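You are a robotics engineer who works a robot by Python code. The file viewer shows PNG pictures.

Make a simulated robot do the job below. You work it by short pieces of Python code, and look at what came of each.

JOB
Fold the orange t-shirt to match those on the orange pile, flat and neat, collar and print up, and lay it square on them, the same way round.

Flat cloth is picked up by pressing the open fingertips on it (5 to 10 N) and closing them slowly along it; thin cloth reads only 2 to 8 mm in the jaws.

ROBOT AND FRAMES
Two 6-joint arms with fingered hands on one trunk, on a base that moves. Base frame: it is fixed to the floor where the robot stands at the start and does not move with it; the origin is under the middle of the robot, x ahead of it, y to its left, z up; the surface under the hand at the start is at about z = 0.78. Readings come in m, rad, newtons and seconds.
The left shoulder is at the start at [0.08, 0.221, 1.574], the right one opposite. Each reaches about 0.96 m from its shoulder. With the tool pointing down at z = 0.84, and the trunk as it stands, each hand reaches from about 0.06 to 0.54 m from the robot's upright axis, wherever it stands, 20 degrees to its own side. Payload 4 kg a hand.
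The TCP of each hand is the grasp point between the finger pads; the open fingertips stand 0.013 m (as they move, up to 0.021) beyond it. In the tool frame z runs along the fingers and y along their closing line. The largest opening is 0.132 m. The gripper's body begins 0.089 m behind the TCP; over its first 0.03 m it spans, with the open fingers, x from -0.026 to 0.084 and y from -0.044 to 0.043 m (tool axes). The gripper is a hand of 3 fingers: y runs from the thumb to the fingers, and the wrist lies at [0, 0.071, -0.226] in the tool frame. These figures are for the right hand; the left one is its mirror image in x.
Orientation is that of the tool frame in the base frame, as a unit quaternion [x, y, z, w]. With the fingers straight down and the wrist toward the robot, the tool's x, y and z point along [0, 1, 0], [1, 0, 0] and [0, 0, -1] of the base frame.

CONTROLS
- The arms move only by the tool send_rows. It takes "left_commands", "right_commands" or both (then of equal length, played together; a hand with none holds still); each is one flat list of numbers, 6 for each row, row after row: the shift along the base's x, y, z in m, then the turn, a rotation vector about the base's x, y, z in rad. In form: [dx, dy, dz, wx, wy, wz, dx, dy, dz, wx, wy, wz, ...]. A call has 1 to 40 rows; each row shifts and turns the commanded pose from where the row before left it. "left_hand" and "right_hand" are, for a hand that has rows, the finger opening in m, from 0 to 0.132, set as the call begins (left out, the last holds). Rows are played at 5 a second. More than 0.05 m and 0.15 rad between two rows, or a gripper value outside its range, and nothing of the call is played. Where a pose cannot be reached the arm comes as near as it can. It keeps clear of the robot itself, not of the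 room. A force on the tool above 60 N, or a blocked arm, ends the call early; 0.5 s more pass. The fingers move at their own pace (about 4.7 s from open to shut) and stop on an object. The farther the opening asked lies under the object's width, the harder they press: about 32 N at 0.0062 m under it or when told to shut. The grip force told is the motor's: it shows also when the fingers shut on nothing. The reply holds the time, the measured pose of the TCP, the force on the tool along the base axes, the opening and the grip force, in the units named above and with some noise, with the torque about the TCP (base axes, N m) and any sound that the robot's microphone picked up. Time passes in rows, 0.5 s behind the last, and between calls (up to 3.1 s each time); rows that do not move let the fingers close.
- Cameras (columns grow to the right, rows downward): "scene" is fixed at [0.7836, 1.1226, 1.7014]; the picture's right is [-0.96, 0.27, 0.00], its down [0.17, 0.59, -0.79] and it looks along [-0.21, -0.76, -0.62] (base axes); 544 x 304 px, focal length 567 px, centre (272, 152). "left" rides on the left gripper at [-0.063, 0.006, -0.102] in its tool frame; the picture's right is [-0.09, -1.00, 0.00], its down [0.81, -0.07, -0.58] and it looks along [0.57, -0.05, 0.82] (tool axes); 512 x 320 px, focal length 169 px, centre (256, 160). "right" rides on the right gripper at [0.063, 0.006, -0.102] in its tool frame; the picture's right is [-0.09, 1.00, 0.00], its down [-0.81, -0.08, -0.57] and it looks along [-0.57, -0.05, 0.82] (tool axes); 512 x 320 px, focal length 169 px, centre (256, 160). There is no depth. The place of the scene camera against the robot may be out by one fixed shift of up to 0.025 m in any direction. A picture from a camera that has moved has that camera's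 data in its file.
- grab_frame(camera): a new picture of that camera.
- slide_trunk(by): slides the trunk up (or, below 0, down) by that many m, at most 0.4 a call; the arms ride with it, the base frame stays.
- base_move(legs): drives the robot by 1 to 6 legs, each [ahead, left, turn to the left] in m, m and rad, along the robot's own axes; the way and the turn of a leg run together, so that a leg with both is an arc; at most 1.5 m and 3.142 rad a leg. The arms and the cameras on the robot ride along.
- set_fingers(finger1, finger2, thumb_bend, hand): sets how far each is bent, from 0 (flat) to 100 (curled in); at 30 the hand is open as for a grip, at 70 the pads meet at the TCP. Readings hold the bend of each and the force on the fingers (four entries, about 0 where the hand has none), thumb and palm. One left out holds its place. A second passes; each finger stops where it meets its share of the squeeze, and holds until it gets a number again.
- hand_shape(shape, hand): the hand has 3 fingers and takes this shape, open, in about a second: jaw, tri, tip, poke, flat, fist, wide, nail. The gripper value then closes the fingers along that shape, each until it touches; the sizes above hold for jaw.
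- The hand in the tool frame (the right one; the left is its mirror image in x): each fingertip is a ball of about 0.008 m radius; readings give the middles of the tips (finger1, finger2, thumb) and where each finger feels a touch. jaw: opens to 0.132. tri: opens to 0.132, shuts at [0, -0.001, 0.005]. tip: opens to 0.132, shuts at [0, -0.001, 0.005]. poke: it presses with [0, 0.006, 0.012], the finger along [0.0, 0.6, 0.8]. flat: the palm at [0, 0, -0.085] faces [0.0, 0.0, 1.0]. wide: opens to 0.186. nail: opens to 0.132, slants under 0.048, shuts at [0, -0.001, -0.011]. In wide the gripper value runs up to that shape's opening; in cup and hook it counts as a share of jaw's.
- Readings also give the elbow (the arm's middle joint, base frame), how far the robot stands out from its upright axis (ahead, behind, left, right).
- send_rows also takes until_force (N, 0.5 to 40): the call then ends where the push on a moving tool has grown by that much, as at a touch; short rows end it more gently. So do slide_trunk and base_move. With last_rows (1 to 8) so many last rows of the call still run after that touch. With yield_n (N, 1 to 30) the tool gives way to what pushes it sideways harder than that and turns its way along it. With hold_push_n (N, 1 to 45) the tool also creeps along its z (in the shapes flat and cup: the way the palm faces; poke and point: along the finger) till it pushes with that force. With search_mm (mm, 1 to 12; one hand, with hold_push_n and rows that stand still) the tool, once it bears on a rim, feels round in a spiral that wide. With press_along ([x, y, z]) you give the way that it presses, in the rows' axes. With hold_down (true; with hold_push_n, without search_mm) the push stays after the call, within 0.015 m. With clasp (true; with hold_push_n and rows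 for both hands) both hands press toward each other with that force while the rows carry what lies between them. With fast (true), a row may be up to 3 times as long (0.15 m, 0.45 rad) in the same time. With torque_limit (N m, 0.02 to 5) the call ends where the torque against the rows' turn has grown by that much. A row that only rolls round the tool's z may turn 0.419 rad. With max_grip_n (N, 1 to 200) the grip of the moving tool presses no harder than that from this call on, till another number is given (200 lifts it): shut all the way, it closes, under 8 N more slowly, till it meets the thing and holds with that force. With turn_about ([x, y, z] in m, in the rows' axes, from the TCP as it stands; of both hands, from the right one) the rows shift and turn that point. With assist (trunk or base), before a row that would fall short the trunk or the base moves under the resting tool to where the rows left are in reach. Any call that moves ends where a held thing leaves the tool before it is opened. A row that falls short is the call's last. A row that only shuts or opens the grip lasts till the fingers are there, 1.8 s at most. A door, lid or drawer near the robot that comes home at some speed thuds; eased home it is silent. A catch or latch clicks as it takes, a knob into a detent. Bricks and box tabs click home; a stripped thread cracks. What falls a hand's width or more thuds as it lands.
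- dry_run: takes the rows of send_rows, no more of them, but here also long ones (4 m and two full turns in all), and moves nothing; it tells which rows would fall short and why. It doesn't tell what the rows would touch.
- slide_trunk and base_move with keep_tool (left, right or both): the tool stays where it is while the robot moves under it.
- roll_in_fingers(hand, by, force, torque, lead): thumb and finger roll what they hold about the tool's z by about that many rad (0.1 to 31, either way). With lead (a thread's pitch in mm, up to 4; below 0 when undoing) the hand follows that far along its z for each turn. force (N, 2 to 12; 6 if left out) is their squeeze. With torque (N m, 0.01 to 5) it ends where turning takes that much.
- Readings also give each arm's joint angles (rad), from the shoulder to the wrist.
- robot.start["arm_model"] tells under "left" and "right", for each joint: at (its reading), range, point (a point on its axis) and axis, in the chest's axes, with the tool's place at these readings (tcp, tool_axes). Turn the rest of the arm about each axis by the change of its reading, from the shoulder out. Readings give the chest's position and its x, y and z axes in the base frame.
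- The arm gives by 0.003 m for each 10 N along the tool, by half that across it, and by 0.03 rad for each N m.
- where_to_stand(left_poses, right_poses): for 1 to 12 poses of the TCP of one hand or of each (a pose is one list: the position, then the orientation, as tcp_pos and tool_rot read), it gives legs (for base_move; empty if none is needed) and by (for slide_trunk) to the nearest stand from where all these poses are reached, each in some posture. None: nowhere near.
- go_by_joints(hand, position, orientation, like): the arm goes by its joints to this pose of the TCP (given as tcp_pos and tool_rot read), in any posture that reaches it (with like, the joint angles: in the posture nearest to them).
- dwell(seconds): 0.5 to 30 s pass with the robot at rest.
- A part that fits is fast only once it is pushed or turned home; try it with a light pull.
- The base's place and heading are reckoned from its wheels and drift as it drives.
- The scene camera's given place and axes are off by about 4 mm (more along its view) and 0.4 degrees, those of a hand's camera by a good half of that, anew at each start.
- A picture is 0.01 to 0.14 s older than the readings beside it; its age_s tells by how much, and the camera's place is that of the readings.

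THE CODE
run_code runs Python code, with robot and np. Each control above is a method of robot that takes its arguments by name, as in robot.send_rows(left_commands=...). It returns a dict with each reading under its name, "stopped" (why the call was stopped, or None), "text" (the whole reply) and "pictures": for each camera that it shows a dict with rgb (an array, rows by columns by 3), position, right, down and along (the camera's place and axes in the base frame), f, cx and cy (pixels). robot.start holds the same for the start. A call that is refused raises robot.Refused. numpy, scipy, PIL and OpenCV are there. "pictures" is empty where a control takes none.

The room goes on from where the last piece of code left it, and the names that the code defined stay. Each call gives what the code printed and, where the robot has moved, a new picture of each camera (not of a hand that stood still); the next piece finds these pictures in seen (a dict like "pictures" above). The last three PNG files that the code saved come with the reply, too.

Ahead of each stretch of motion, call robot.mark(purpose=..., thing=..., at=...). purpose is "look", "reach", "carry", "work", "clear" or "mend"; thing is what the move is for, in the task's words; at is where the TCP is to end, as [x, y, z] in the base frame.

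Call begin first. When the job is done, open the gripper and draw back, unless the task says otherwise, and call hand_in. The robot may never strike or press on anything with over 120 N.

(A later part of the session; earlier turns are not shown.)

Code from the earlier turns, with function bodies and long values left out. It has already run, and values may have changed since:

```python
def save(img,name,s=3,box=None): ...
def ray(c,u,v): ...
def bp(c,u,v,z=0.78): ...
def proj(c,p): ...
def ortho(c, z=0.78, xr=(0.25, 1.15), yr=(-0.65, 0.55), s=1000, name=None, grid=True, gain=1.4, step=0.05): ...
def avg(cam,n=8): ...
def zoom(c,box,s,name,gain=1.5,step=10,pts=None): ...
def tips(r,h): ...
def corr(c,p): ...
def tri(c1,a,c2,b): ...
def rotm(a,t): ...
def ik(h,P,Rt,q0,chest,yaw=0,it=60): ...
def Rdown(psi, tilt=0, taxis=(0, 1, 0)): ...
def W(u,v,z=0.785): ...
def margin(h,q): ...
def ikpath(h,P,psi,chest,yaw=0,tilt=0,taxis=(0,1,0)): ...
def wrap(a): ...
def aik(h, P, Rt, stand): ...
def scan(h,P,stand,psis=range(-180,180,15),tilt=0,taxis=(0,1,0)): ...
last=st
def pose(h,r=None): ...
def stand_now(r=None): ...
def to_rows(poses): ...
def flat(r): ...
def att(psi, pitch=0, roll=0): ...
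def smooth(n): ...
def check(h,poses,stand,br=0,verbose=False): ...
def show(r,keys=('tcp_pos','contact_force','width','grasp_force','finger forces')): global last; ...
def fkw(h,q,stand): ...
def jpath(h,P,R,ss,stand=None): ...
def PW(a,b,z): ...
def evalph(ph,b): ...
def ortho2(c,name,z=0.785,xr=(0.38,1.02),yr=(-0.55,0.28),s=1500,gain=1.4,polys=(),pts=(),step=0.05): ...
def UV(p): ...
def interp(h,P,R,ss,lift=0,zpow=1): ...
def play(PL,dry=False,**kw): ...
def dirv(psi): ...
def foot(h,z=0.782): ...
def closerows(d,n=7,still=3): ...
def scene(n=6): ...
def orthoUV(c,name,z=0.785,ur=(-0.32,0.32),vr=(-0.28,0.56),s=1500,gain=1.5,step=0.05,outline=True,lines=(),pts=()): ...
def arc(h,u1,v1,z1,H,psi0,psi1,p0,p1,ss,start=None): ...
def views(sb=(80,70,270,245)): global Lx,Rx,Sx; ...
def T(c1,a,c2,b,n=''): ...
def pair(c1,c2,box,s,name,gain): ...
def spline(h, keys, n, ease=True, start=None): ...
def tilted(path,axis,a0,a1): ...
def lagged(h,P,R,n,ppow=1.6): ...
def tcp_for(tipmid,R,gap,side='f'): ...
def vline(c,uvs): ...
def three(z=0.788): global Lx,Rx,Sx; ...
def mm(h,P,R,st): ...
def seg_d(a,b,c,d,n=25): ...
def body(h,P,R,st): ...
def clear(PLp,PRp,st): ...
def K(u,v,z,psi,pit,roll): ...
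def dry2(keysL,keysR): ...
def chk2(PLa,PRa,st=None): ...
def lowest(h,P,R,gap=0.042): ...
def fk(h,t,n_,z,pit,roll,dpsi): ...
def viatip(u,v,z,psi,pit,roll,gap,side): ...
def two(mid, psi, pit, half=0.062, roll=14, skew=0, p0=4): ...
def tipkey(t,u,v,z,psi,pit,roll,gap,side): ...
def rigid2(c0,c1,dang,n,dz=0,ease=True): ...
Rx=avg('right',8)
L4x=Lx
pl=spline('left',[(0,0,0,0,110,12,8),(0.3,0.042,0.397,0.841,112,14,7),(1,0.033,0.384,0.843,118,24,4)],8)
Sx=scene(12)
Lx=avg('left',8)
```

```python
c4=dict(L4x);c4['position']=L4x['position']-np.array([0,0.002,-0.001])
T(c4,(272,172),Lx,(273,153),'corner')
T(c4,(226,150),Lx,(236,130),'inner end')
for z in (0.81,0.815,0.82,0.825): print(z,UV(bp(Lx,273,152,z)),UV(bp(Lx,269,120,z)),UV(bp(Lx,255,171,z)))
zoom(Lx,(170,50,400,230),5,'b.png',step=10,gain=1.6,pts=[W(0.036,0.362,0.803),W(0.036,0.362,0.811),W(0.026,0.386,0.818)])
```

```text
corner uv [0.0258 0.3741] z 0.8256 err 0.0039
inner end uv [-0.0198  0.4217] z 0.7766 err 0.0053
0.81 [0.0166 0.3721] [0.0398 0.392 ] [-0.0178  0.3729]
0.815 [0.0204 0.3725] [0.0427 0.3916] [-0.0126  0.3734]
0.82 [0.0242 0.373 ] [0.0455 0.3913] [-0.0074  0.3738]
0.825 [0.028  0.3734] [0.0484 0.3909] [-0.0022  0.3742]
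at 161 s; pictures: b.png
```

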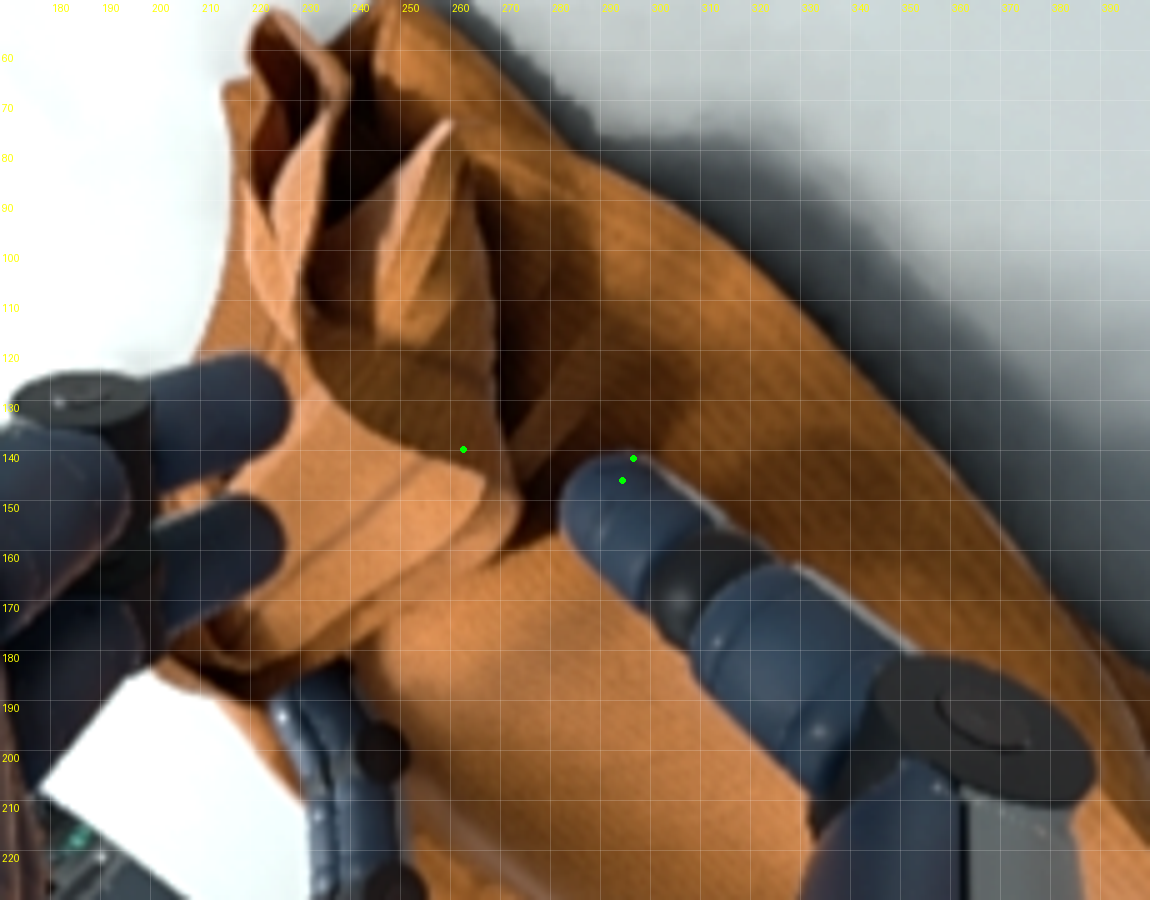

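```python
pl=spline('left',[(0,0,0,0,118,24,4),tipkey(1,0.037,0.3635,0.8075,118,25,3,0.04,'t')],3)
chk2(pl,[pose('right')]*4)
play({'left':pl})
print([np.r_[UV(p),p[2]] for p in tips(last,'left')])
Lx=avg('left',8)
zoom(Lx,(170,50,400,230),5,'b.png',step=10,gain=1.6)
```

```text
clear min 0.020 palm-cam at 3 | margins L 0.34 R 1.02
   L max step 0.008 m 0.011 rad
   R max step 0.000 m 0.000 rad
t 162.0 stopped: None | base [0.2243, -0.0563, -0.193] chest [0.2249, -0.0558, 1.4003]
   left tcp_pos=[0.7401, 0.0912, 0.8225] contact_force=[0.1, -0.6, -0.5] width=0.0407 grasp_force=0.0 finger forces=[0.0, 0.1, 0.1, 0.0, 0.1, 0.0]
   right tcp_pos=[0.6326, 0.1011, 0.8197] contact_force=[-0.4, -0.2, -0.9] width=0.0428 grasp_force=0.1 finger forces=[0.1, 0.0, 0.0, 0.0, 0.0, 0.0]
[array([0.0266, 0.4162, 0.8295]), array([0.005 , 0.4052, 0.8304]), array([0.0378, 0.3632, 0.8072])]
at 162 s; pictures: scene, left, b.png
```

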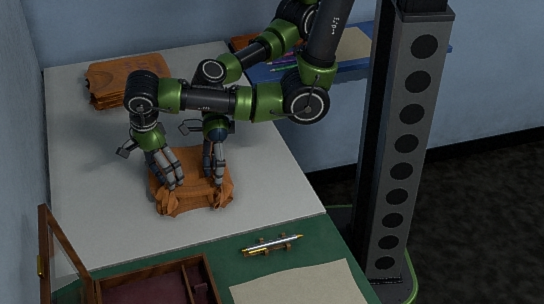

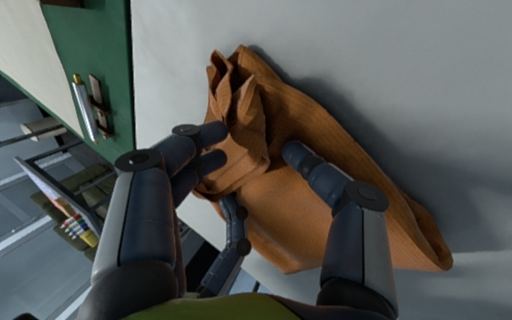

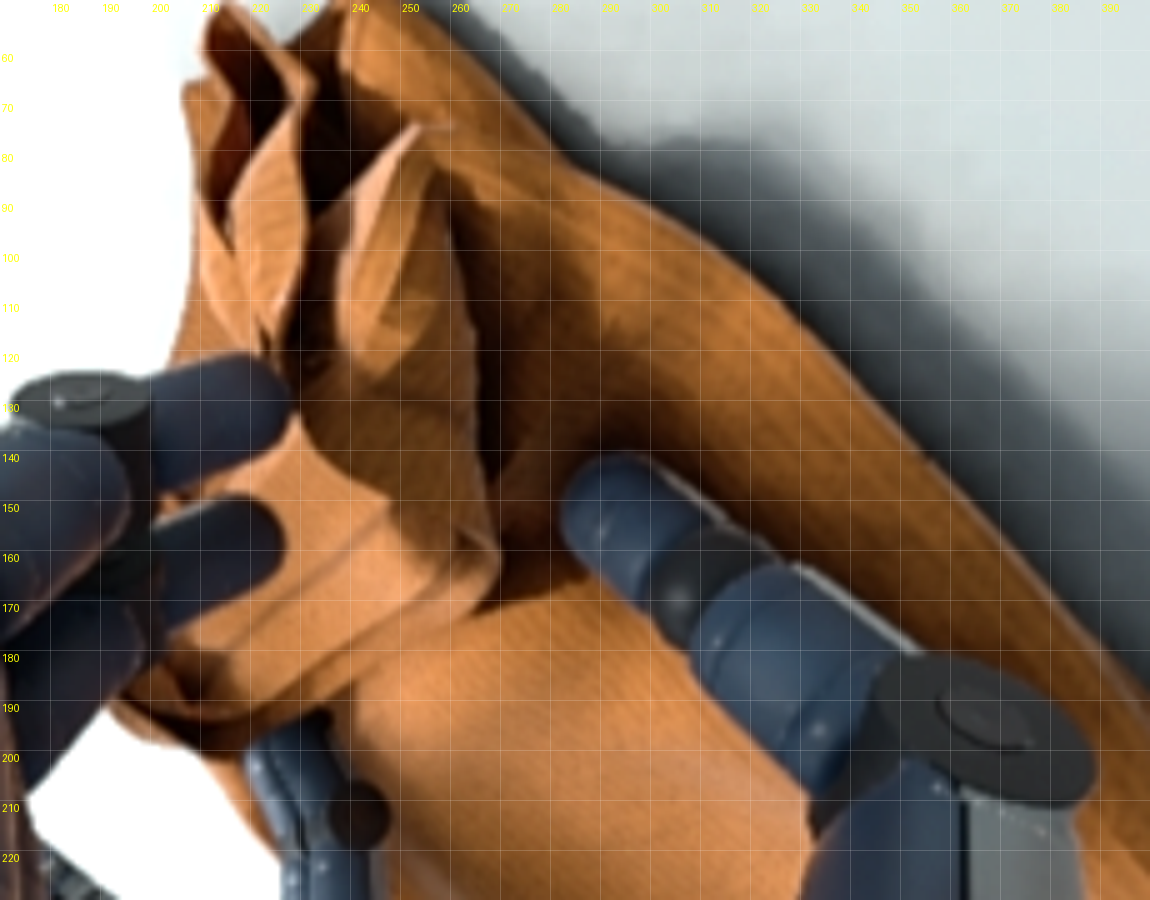

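```python
d=dirv(118)*0.003
r=show(robot.send_rows(left_commands=flat(np.array(closerows(d,5,3))),left_hand=0.0))
print([np.r_[UV(p),p[2]] for p in tips(last,'left')])
Sx=scene(12);Lx=avg('left',8);Rx=avg('right',8)
zoom(Sx,(130,125,250,230),9,'a.png',step=5,gain=1.9)
zoom(Lx,(170,50,400,230),5,'b.png',step=10,gain=1.6)
zoom(Rx,(150,0,380,200),5,'c.png',step=10,gain=2.0)
```

```text
t 166.2 stopped: None | base [0.2243, -0.0563, -0.193] chest [0.2249, -0.0559, 1.4003]
   left tcp_pos=[0.7388, 0.0935, 0.8224] contact_force=[-0.4, 0.3, -0.5] width=0.0 grasp_force=32.0 finger forces=[0.0, 0.1, 0.0, 0.1, 0.0, 0.0]
   right tcp_pos=[0.6326, 0.1011, 0.8197] contact_force=[-0.3, -0.3, -1.0] width=0.043 grasp_force=0.2 finger forces=[0.0, 0.0, 0.1, 0.1, 0.0, 0.0]
[array([0.0335, 0.3992, 0.8185]), array([0.0129, 0.3881, 0.8205]), array([0.0273, 0.3851, 0.8164])]
at 166 s; pictures: scene, left, a.png, b.png, c.png
```

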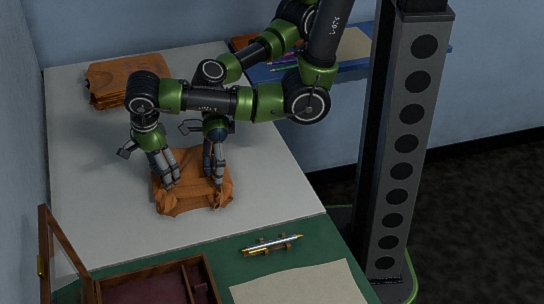

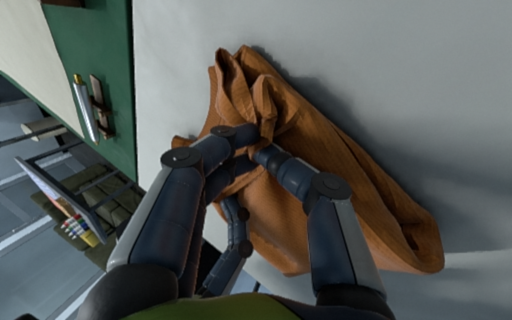

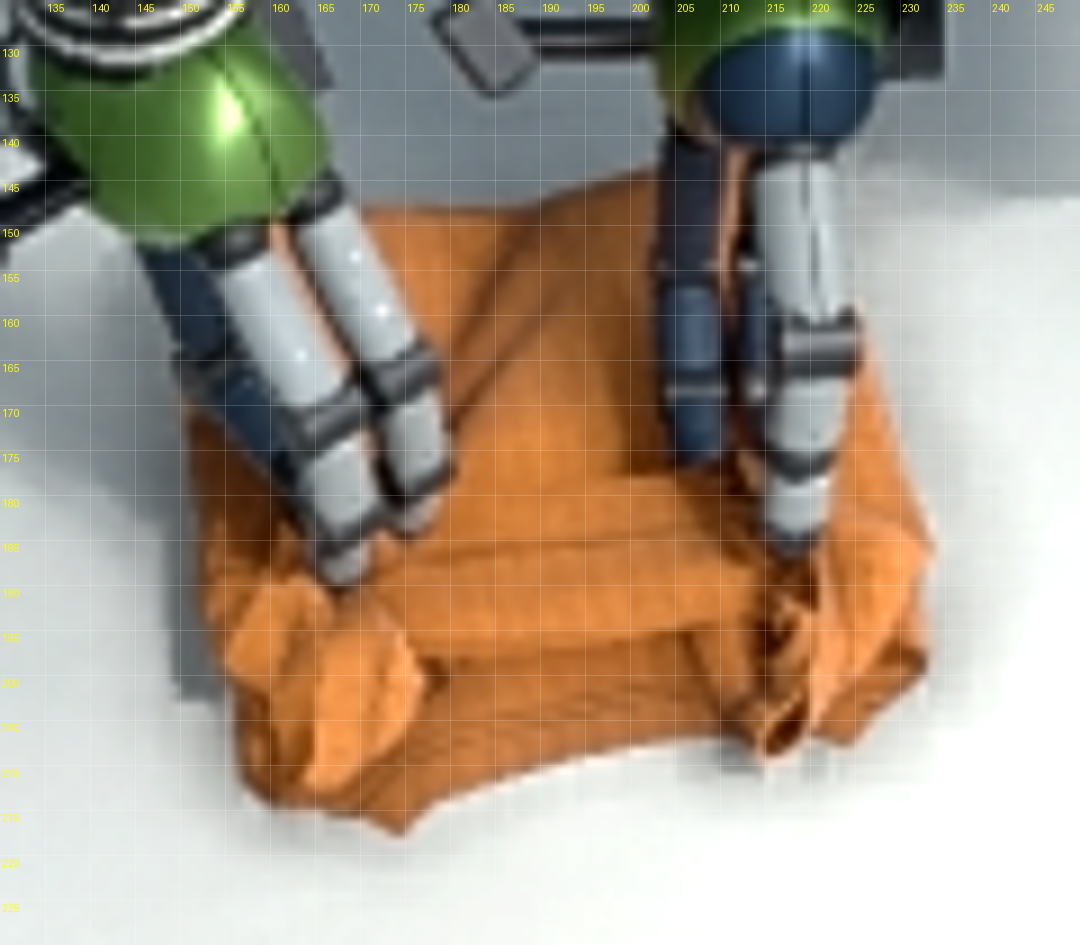

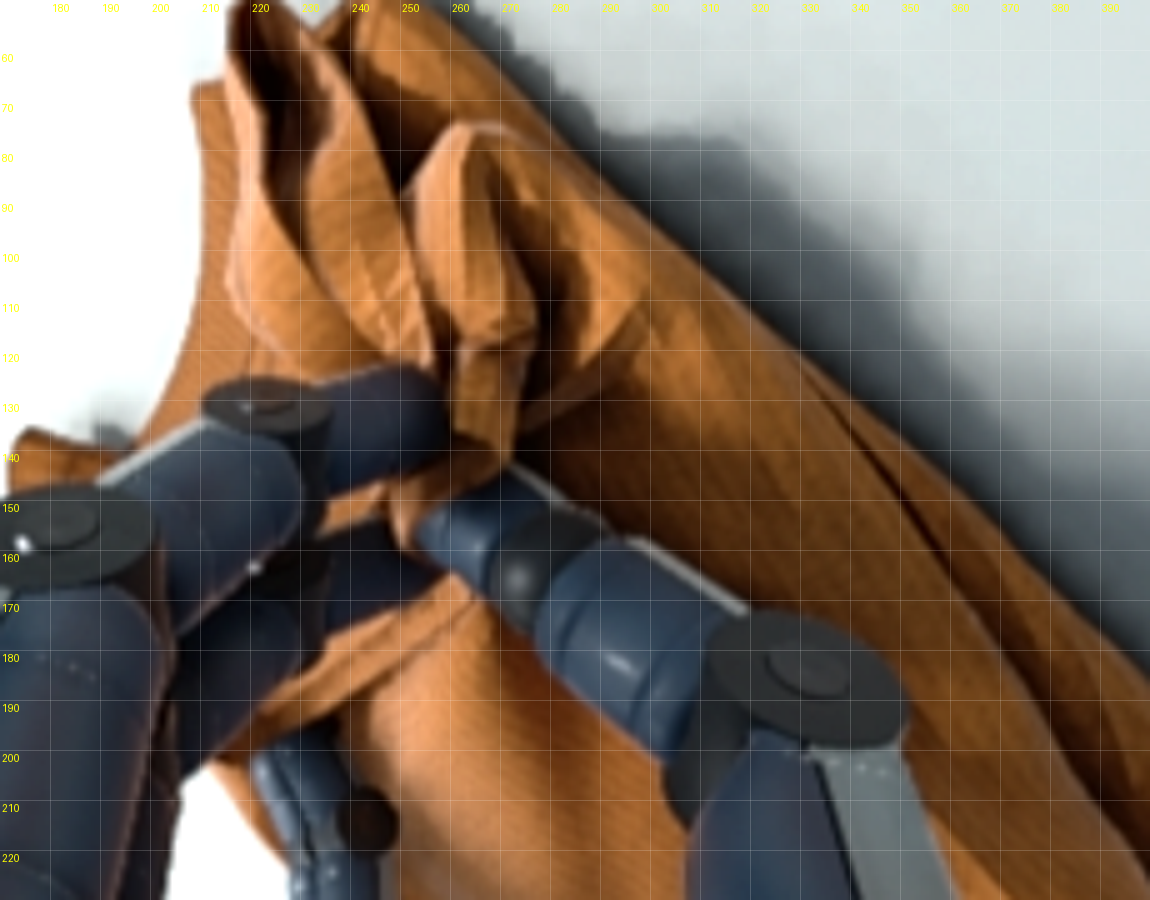

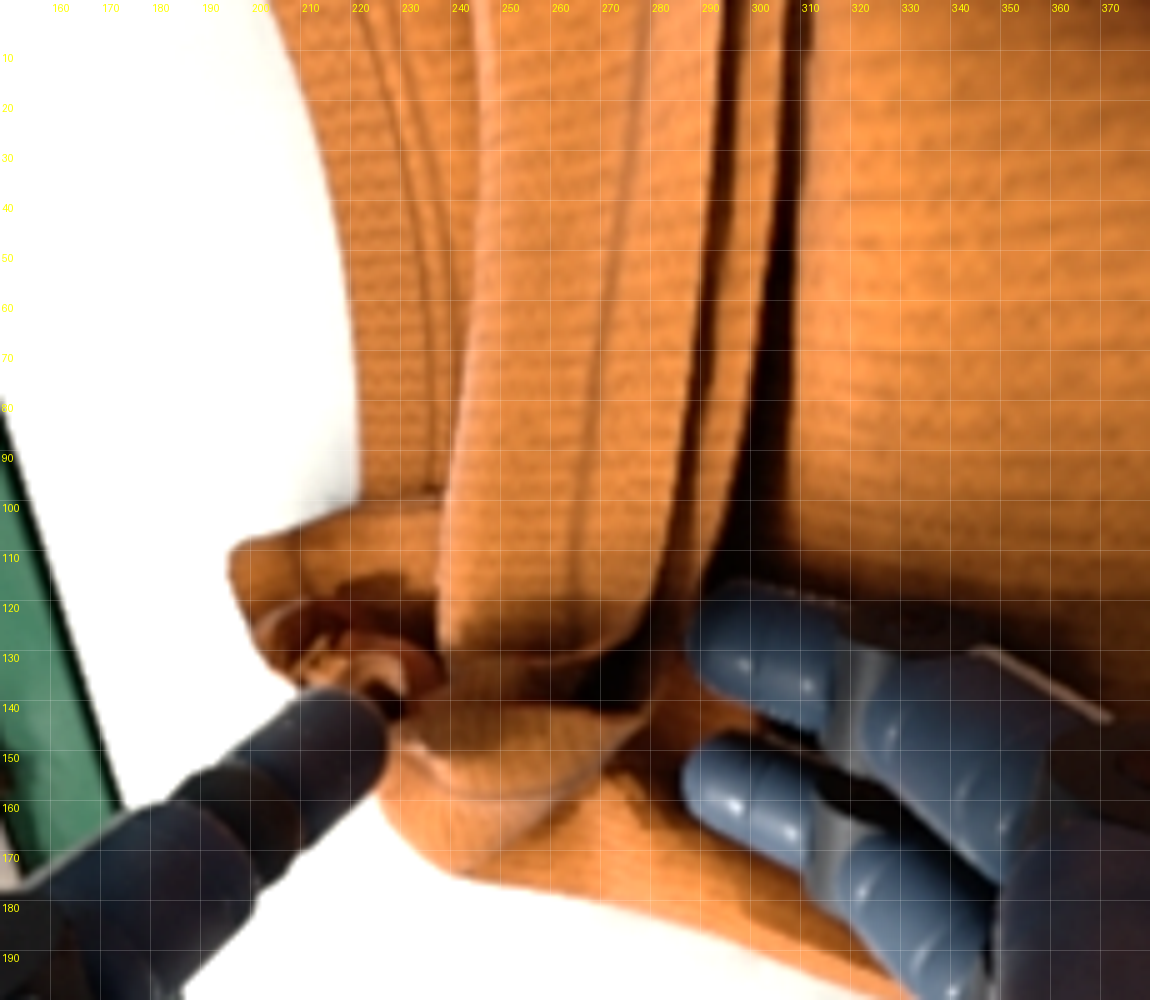

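```python
pl=spline('left',[(0,0,0,0,118,25,3),(0.45,0.038,0.402,0.855,110,10,3),(1,0.050,0.428,0.864,100,-10,3)],8)
chk2(pl,[pose('right')]*9);play({'left':pl},dry=True)
robot.mark(purpose='mend',thing='turned-back hem of the orange t-shirt',at=list(W(0.055,0.447,0.82)))
play({'left':pl})
Sx=scene(12);Lx=avg('left',8);Rx=avg('right',8)
zoom(Sx,(130,125,250,230),9,'a.png',step=5,gain=1.9)
zoom(Lx,(170,50,430,250),4,'b.png',step=10,gain=1.6)
zoom(Rx,(130,0,380,200),4,'c.png',step=10,gain=2.0)
```

```text
clear min 0.018 palm-cam at 1 | margins L 0.20 R 1.02
   L max step 0.011 m 0.107 rad
   R max step 0.000 m 0.000 rad
every row is in reach
left fingertips at the last pose, as now bent (base frame): [[0.771, 0.141, 0.856], [0.747, 0.137, 0.859], [0.761, 0.13, 0.861]]
t 168.4 stopped: None | base [0.2243, -0.0563, -0.193] chest [0.2248, -0.0554, 1.4003]
   left tcp_pos=[0.7601, 0.1351, 0.8643] contact_force=[-1.3, -0.2, -0.8] width=0.0 grasp_force=32.2 finger forces=[0.0, 0.0, 0.1, 0.0, 0.0, 0.0]
   right tcp_pos=[0.6327, 0.1011, 0.8195] contact_force=[0.5, -0.2, -0.7] width=0.0426 grasp_force=0.1 finger forces=[0.1, 0.0, 0.0, 0.1, 0.0, 0.0]
at 169 s; pictures: scene, left, a.png, b.png, c.png
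```

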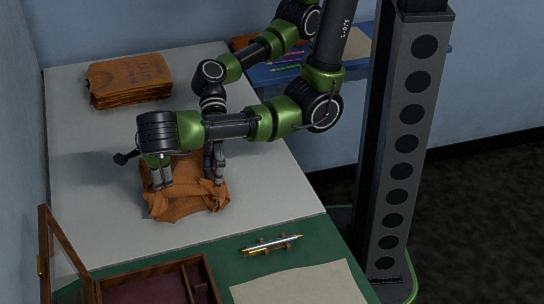

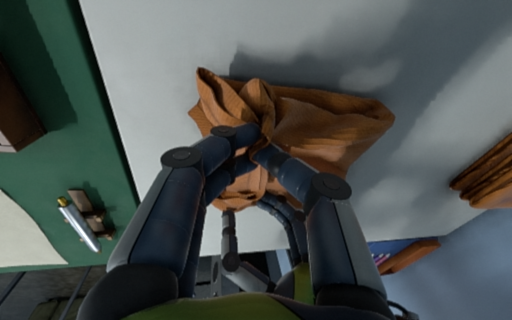

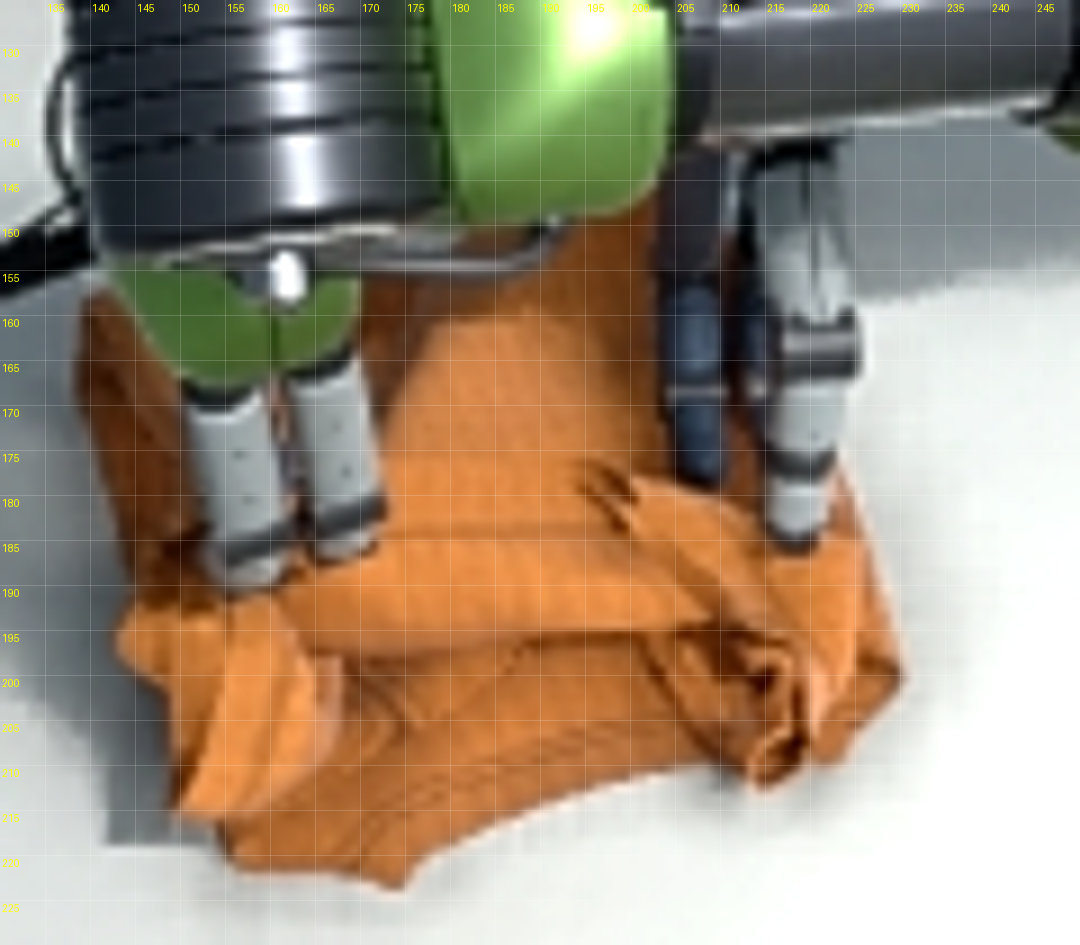

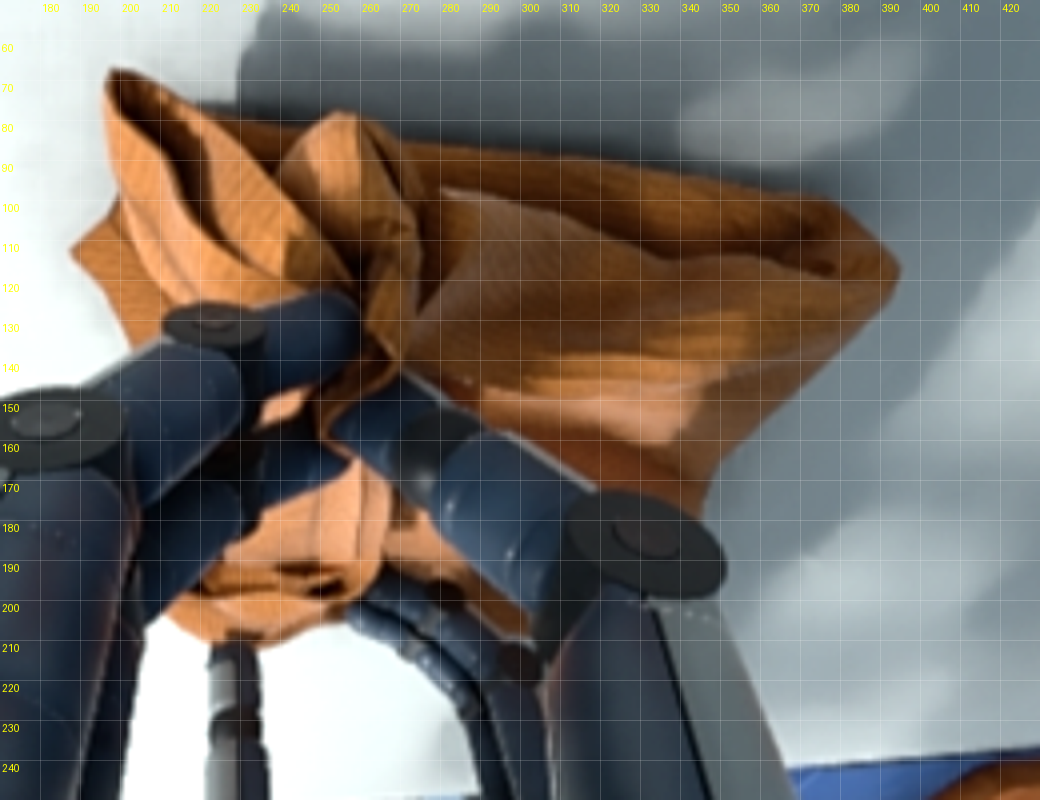

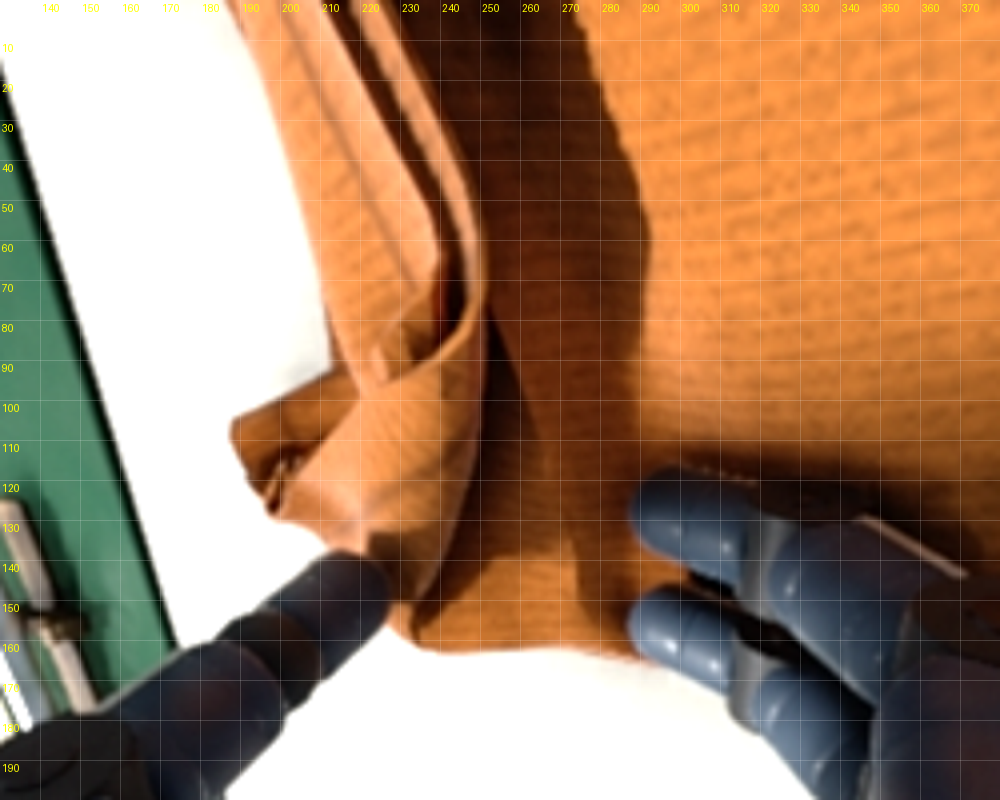

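```python
T(Sx,(196,177),Rx,(250,62),'kink outer ply')
T(Sx,(197.5,181),Rx,(238,66),'kink inner ply')
T(Sx,(196,177),Lx,(264,193),'kink L')
T(Sx,(218,199),Rx,(198,129),'near corner?')
T(Sx,(214,212),Rx,(188,106),'near flap tip')
T(Sx,(225,186),Rx,(235,152),'near crease root?')
T(Sx,(143,196),Lx,(257,79),'far crease')
T(Sx,(150,215),Lx,(197,68),'far flap tip')
print('collar tips',UV(bp(Sx,173.5,223,0.783)),UV(bp(Sx,222,210,0.783)),'shoulders',UV(bp(Sx,155,221,0.785)),UV(bp(Sx,230,200,0.785)))
T(Sx,(139,158),Lx,(394,118),'far fold corner')
zoom(Rx,(0,0,512,320),2,'c.png',step=20,gain=2.0)
zoom(Lx,(100,30,450,280),3,'b.png',step=20,gain=1.6)
zoom(Sx,(110,90,270,240),7,'a.png',step=10,gain=1.9)
```

```text
kink outer ply uv [-0.0298  0.3962] z 0.8307 err 0.0100
kink inner ply uv [-0.0307  0.4062] z 0.8262 err 0.0101
kink L uv [-0.0351  0.3942] z 0.8279 err 0.0007
near corner? uv [-0.0693  0.4638] z 0.8093 err 0.0006
near flap tip uv [-0.0525  0.4865] z 0.7938 err 0.0007
near crease root? uv [-0.0919  0.4278] z 0.8091 err 0.0079
far crease uv [0.0925 0.4326] z 0.8397 err 0.0007
far flap tip uv [0.0872 0.4728] z 0.8162 err 0.0005
collar tips [0.0398 0.4801] [-0.074   0.4749] shoulders [0.0782 0.4624] [-0.1     0.4505]
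far fold corner uv [0.0811 0.2998] z 0.8416 err 0.0040
at 169 s; pictures: c.png, b.png, a.png
```

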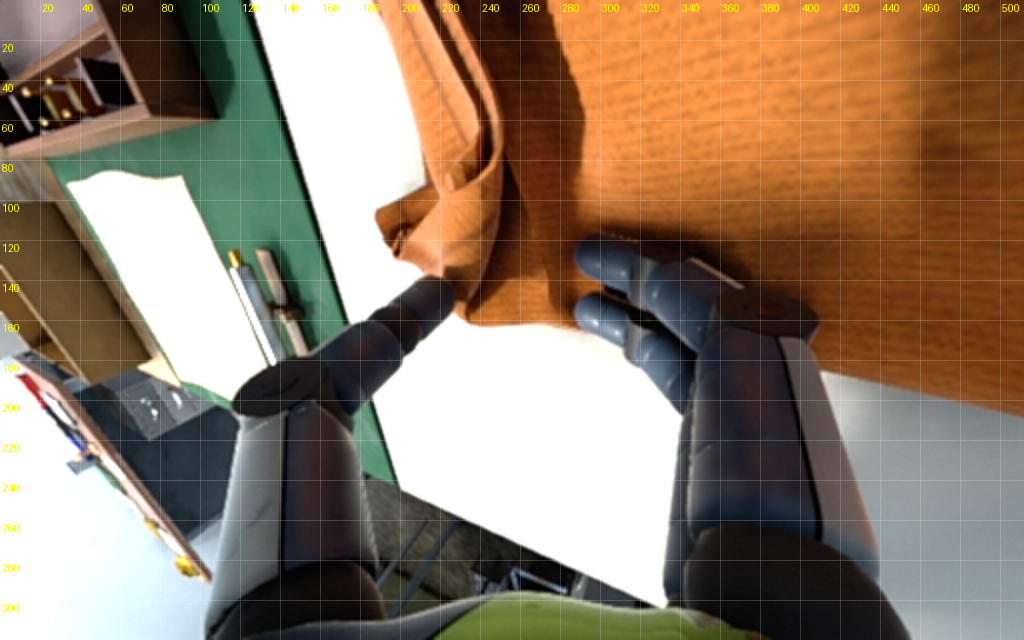

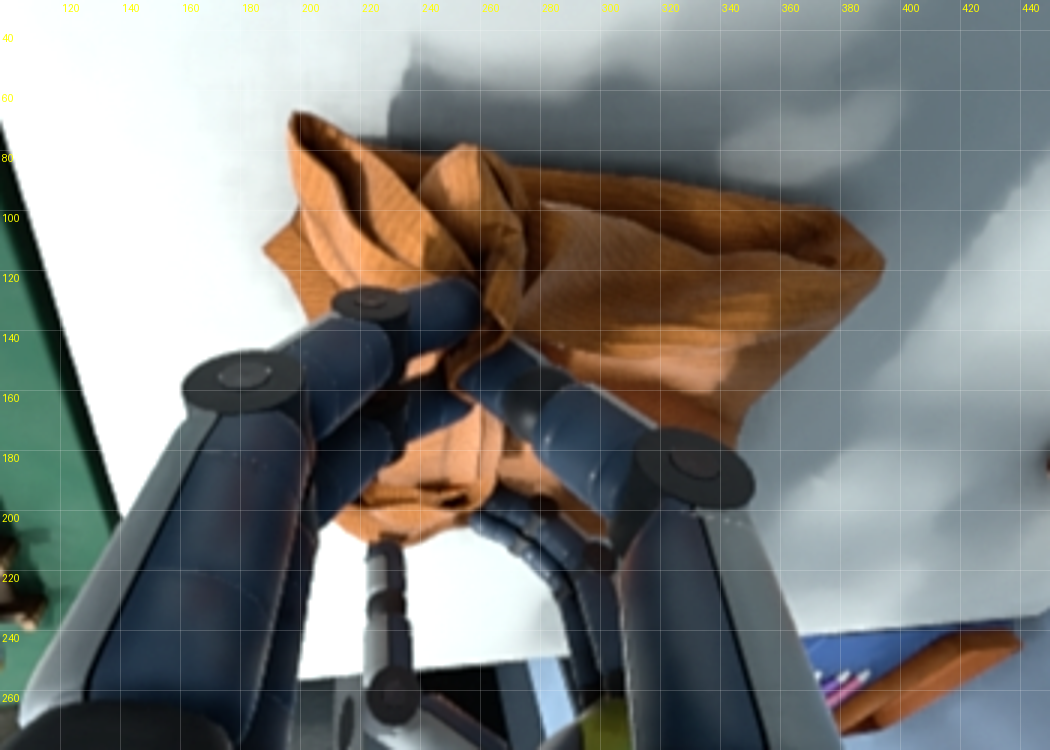

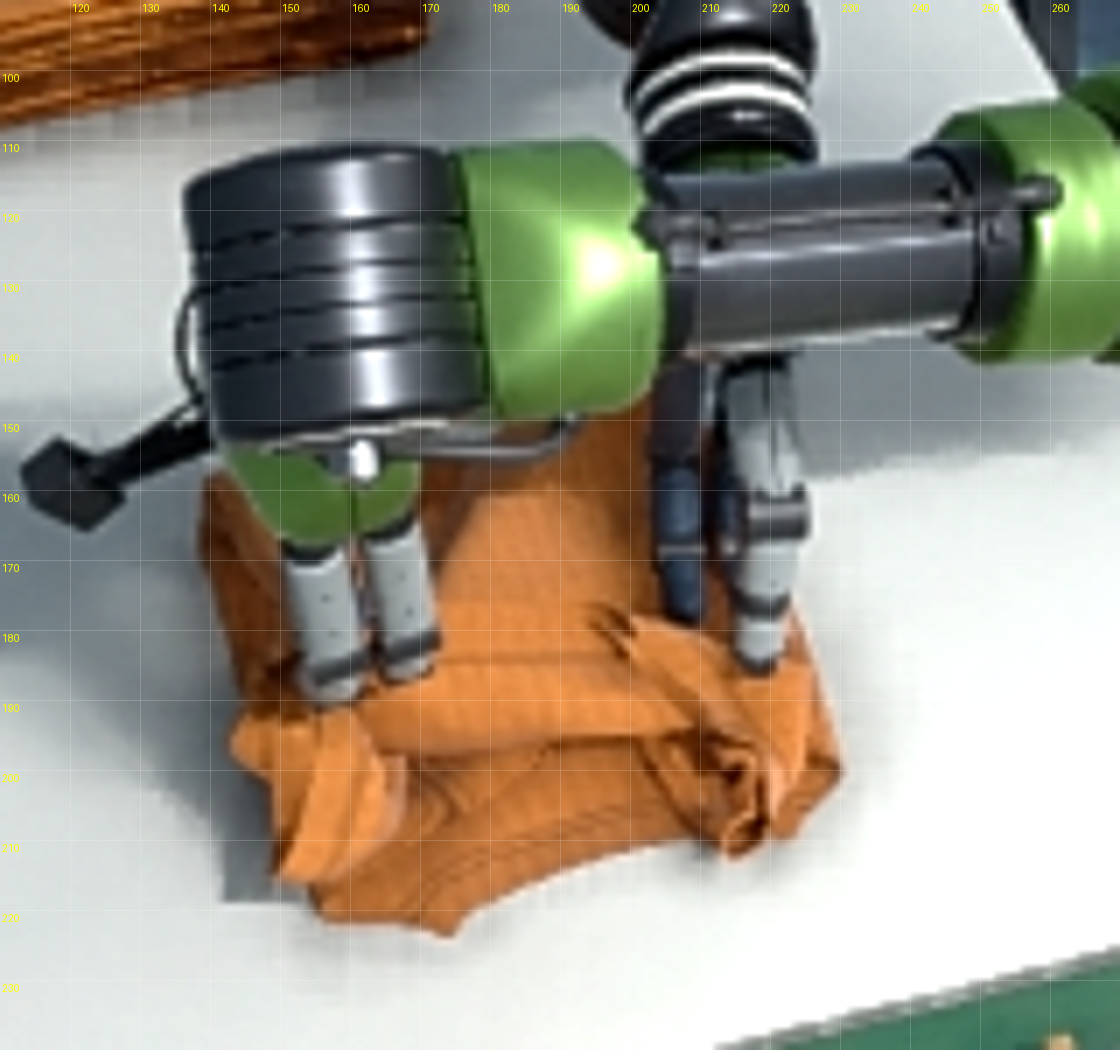

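```python
pr=spline('right',[(0,0,0,0,-85,-25,10),tipkey(0.35,-0.074,0.376,0.816,-85,-25,10,0.034,'f'),tipkey(1,-0.036,0.383,0.818,-85,-25,8,0.03,'f')],7)
chk2([pose('left')]*8,pr);play({'right':pr},dry=True)
robot.mark(purpose='mend',thing='turned-back hem of the orange t-shirt',at=list(pr[-1][0]))
play({'right':pr},right_hand=0.03)
print([np.r_[UV(p),p[2]] for p in tips(last,'right')])
Sx=scene(12);Lx=avg('left',8);Rx=avg('right',8)
zoom(Sx,(130,125,250,230),9,'a.png',step=5,gain=1.9)
zoom(Lx,(170,50,430,250),4,'b.png',step=10,gain=1.6)
zoom(Rx,(130,20,380,220),4,'c.png',step=10,gain=2.0)
```

```text
clear min 0.028 th-cam at 7 | margins L 0.21 R 0.93
   L max step 0.000 m 0.000 rad
   R max step 0.011 m 0.011 rad
every row is in reach
right fingertips at the last pose, as now bent (base frame): [[0.69, 0.079, 0.816], [0.666, 0.079, 0.814], [0.673, 0.133, 0.842]]
t 174.1 stopped: None | base [0.2243, -0.0563, -0.193] chest [0.2253, -0.0553, 1.4003]
   left tcp_pos=[0.7602, 0.1354, 0.8643] contact_force=[-0.3, -0.2, -0.4] width=0.0 grasp_force=31.9 finger forces=[0.1, 0.1, 0.1, 0.0, 0.0, 0.0]
   right tcp_pos=[0.6747, 0.1034, 0.832] contact_force=[-1.0, -0.5, -0.8] width=0.0301 grasp_force=0.1 finger forces=[0.1, 0.1, 0.1, 0.1, 0.1, 0.1]
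[array([-0.0249,  0.3828,  0.8195]), array([-0.0478,  0.3827,  0.8165]), array([-0.0371,  0.4242,  0.8388])]
at 174 s; pictures: scene, right, a.png, b.png, c.png
```

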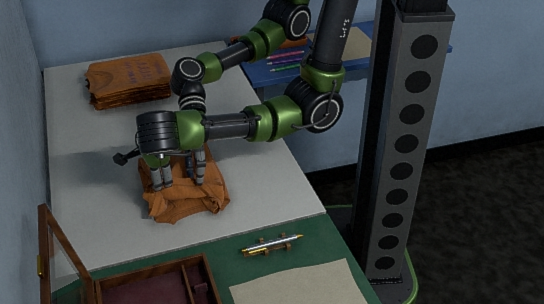

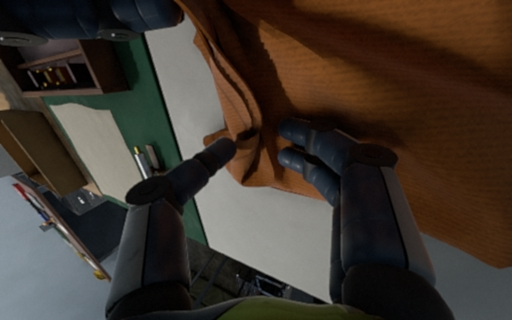

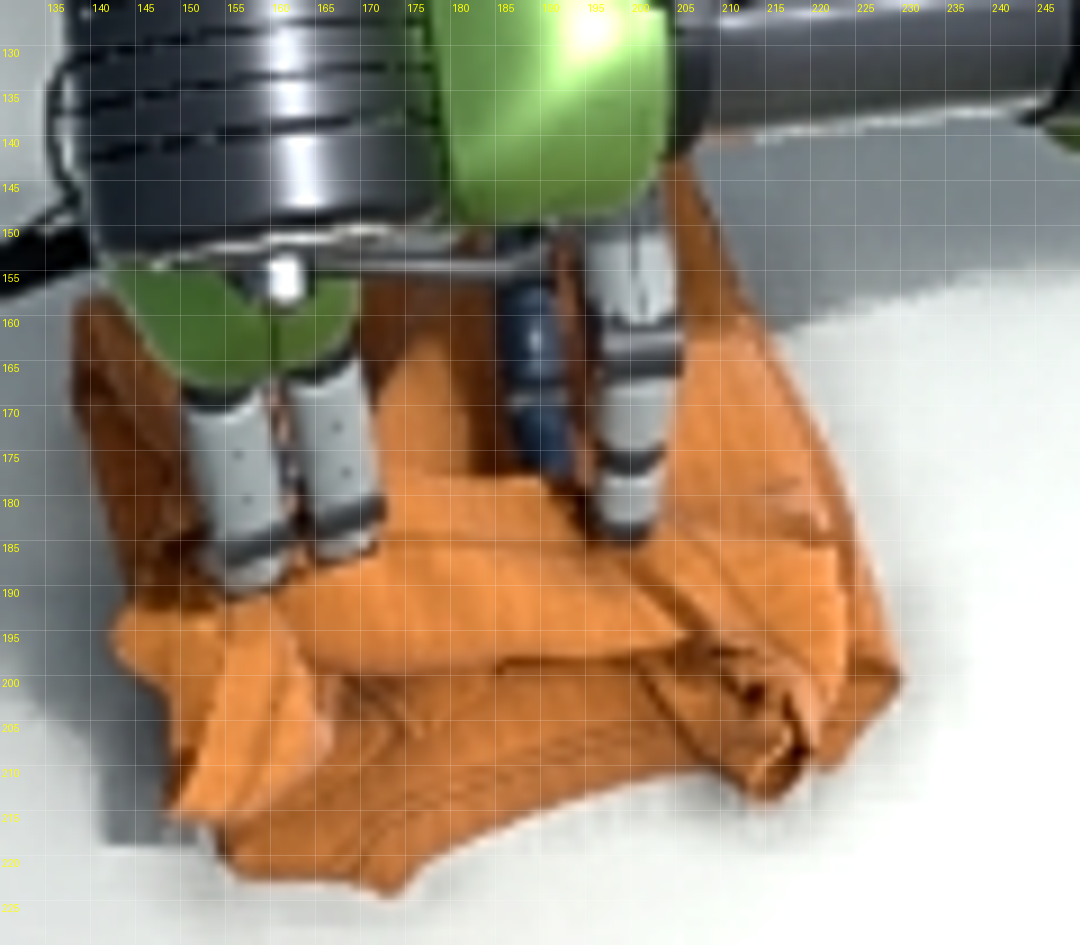

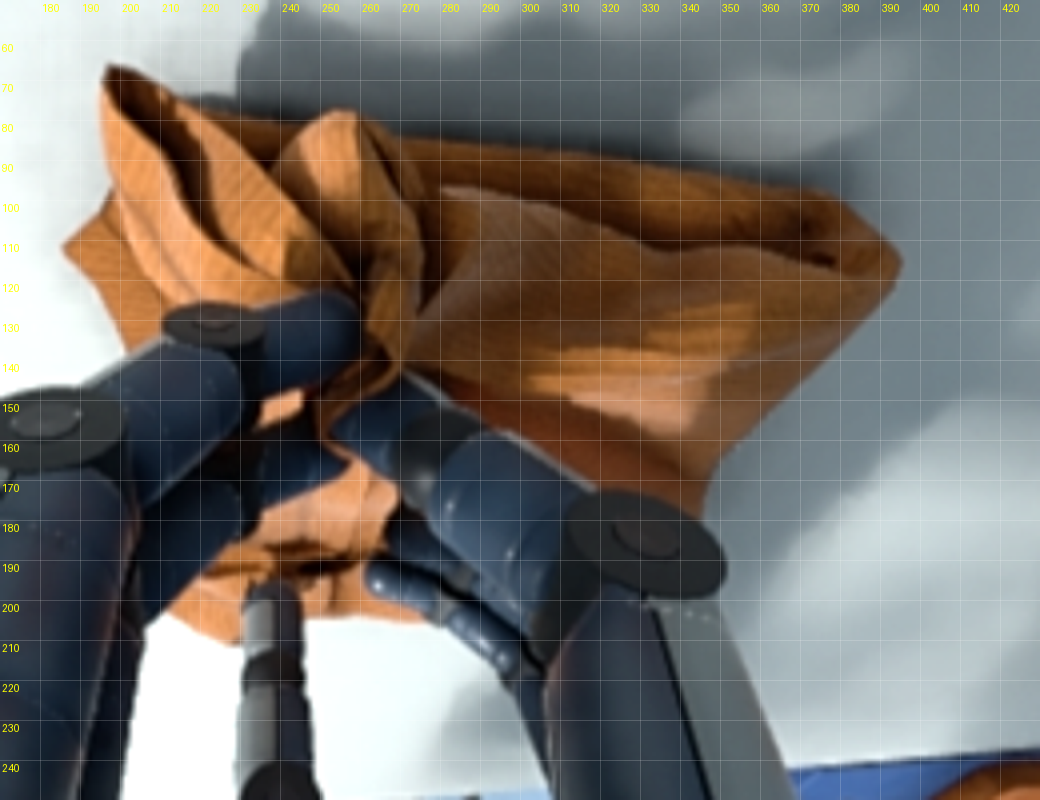

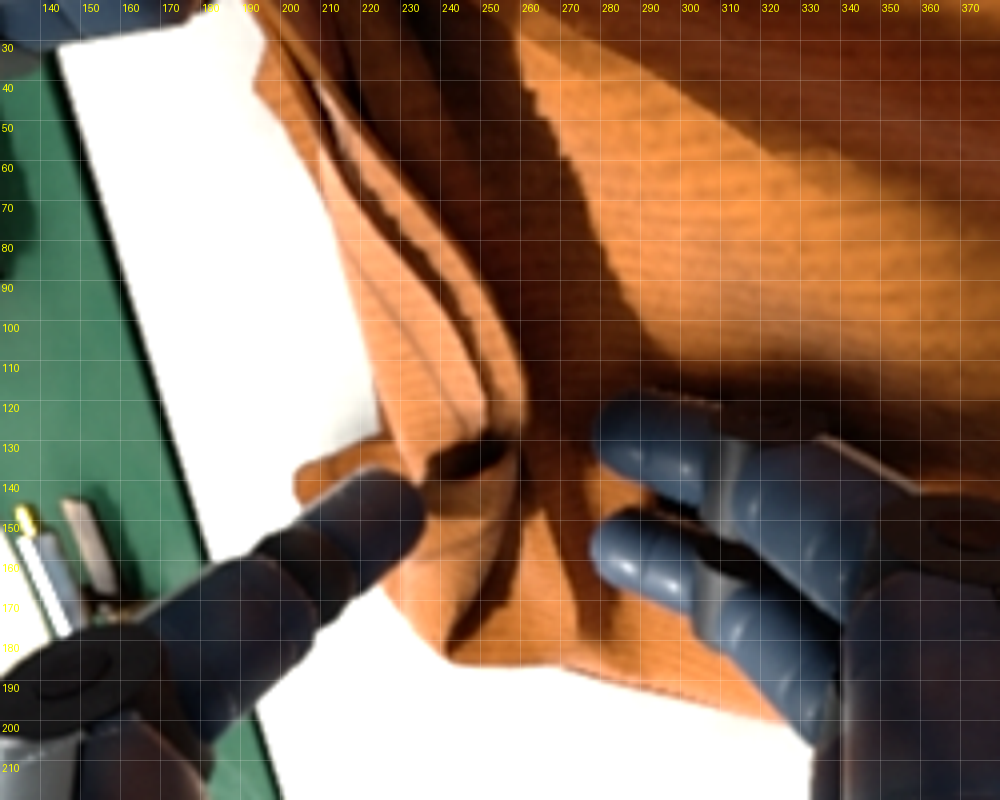

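```python
T(Rx,(256,131),Lx,(262,189),'kink outer')
T(Rx,(250,127),Lx,(250,186),'kink inner')
T(Rx,(242,184),Lx,(228,211),'near crease root')
T(Rx,(204,140),Sx,(214,213),'near flap tip')
for z in(0.82,0.825,0.83): print(z,UV(bp(Rx,260,122,z)),UV(bp(Rx,257,135,z)),UV(bp(Rx,252,162,z)))
zoom(Rx,(200,80,330,200),8,'c.png',step=10,gain=2.6,pts=[W(-0.036,0.404,0.828),W(-0.036,0.411,0.825)])
zoom(Lx,(210,150,330,230),8,'b.png',step=10,gain=2.0,pts=[W(-0.036,0.404,0.828),W(-0.036,0.411,0.825)]+list(tips(last,'right')))
```

```text
kink outer uv [-0.0225  0.4006] z 0.8322 err 0.0007
kink inner uv [-0.025   0.4117] z 0.8230 err 0.0049
near crease root uv [-0.0884  0.4314] z 0.8126 err 0.0025
near flap tip uv [-0.0526  0.4883] z 0.7928 err 0.0008
0.82 [-0.0195  0.4027] [-0.0298  0.4059] [-0.0544  0.4123]
0.825 [-0.018   0.4004] [-0.0278  0.4034] [-0.0513  0.4095]
0.83 [-0.0165  0.398 ] [-0.0258  0.4008] [-0.0482  0.4067]
at 174 s; pictures: c.png, b.png
```

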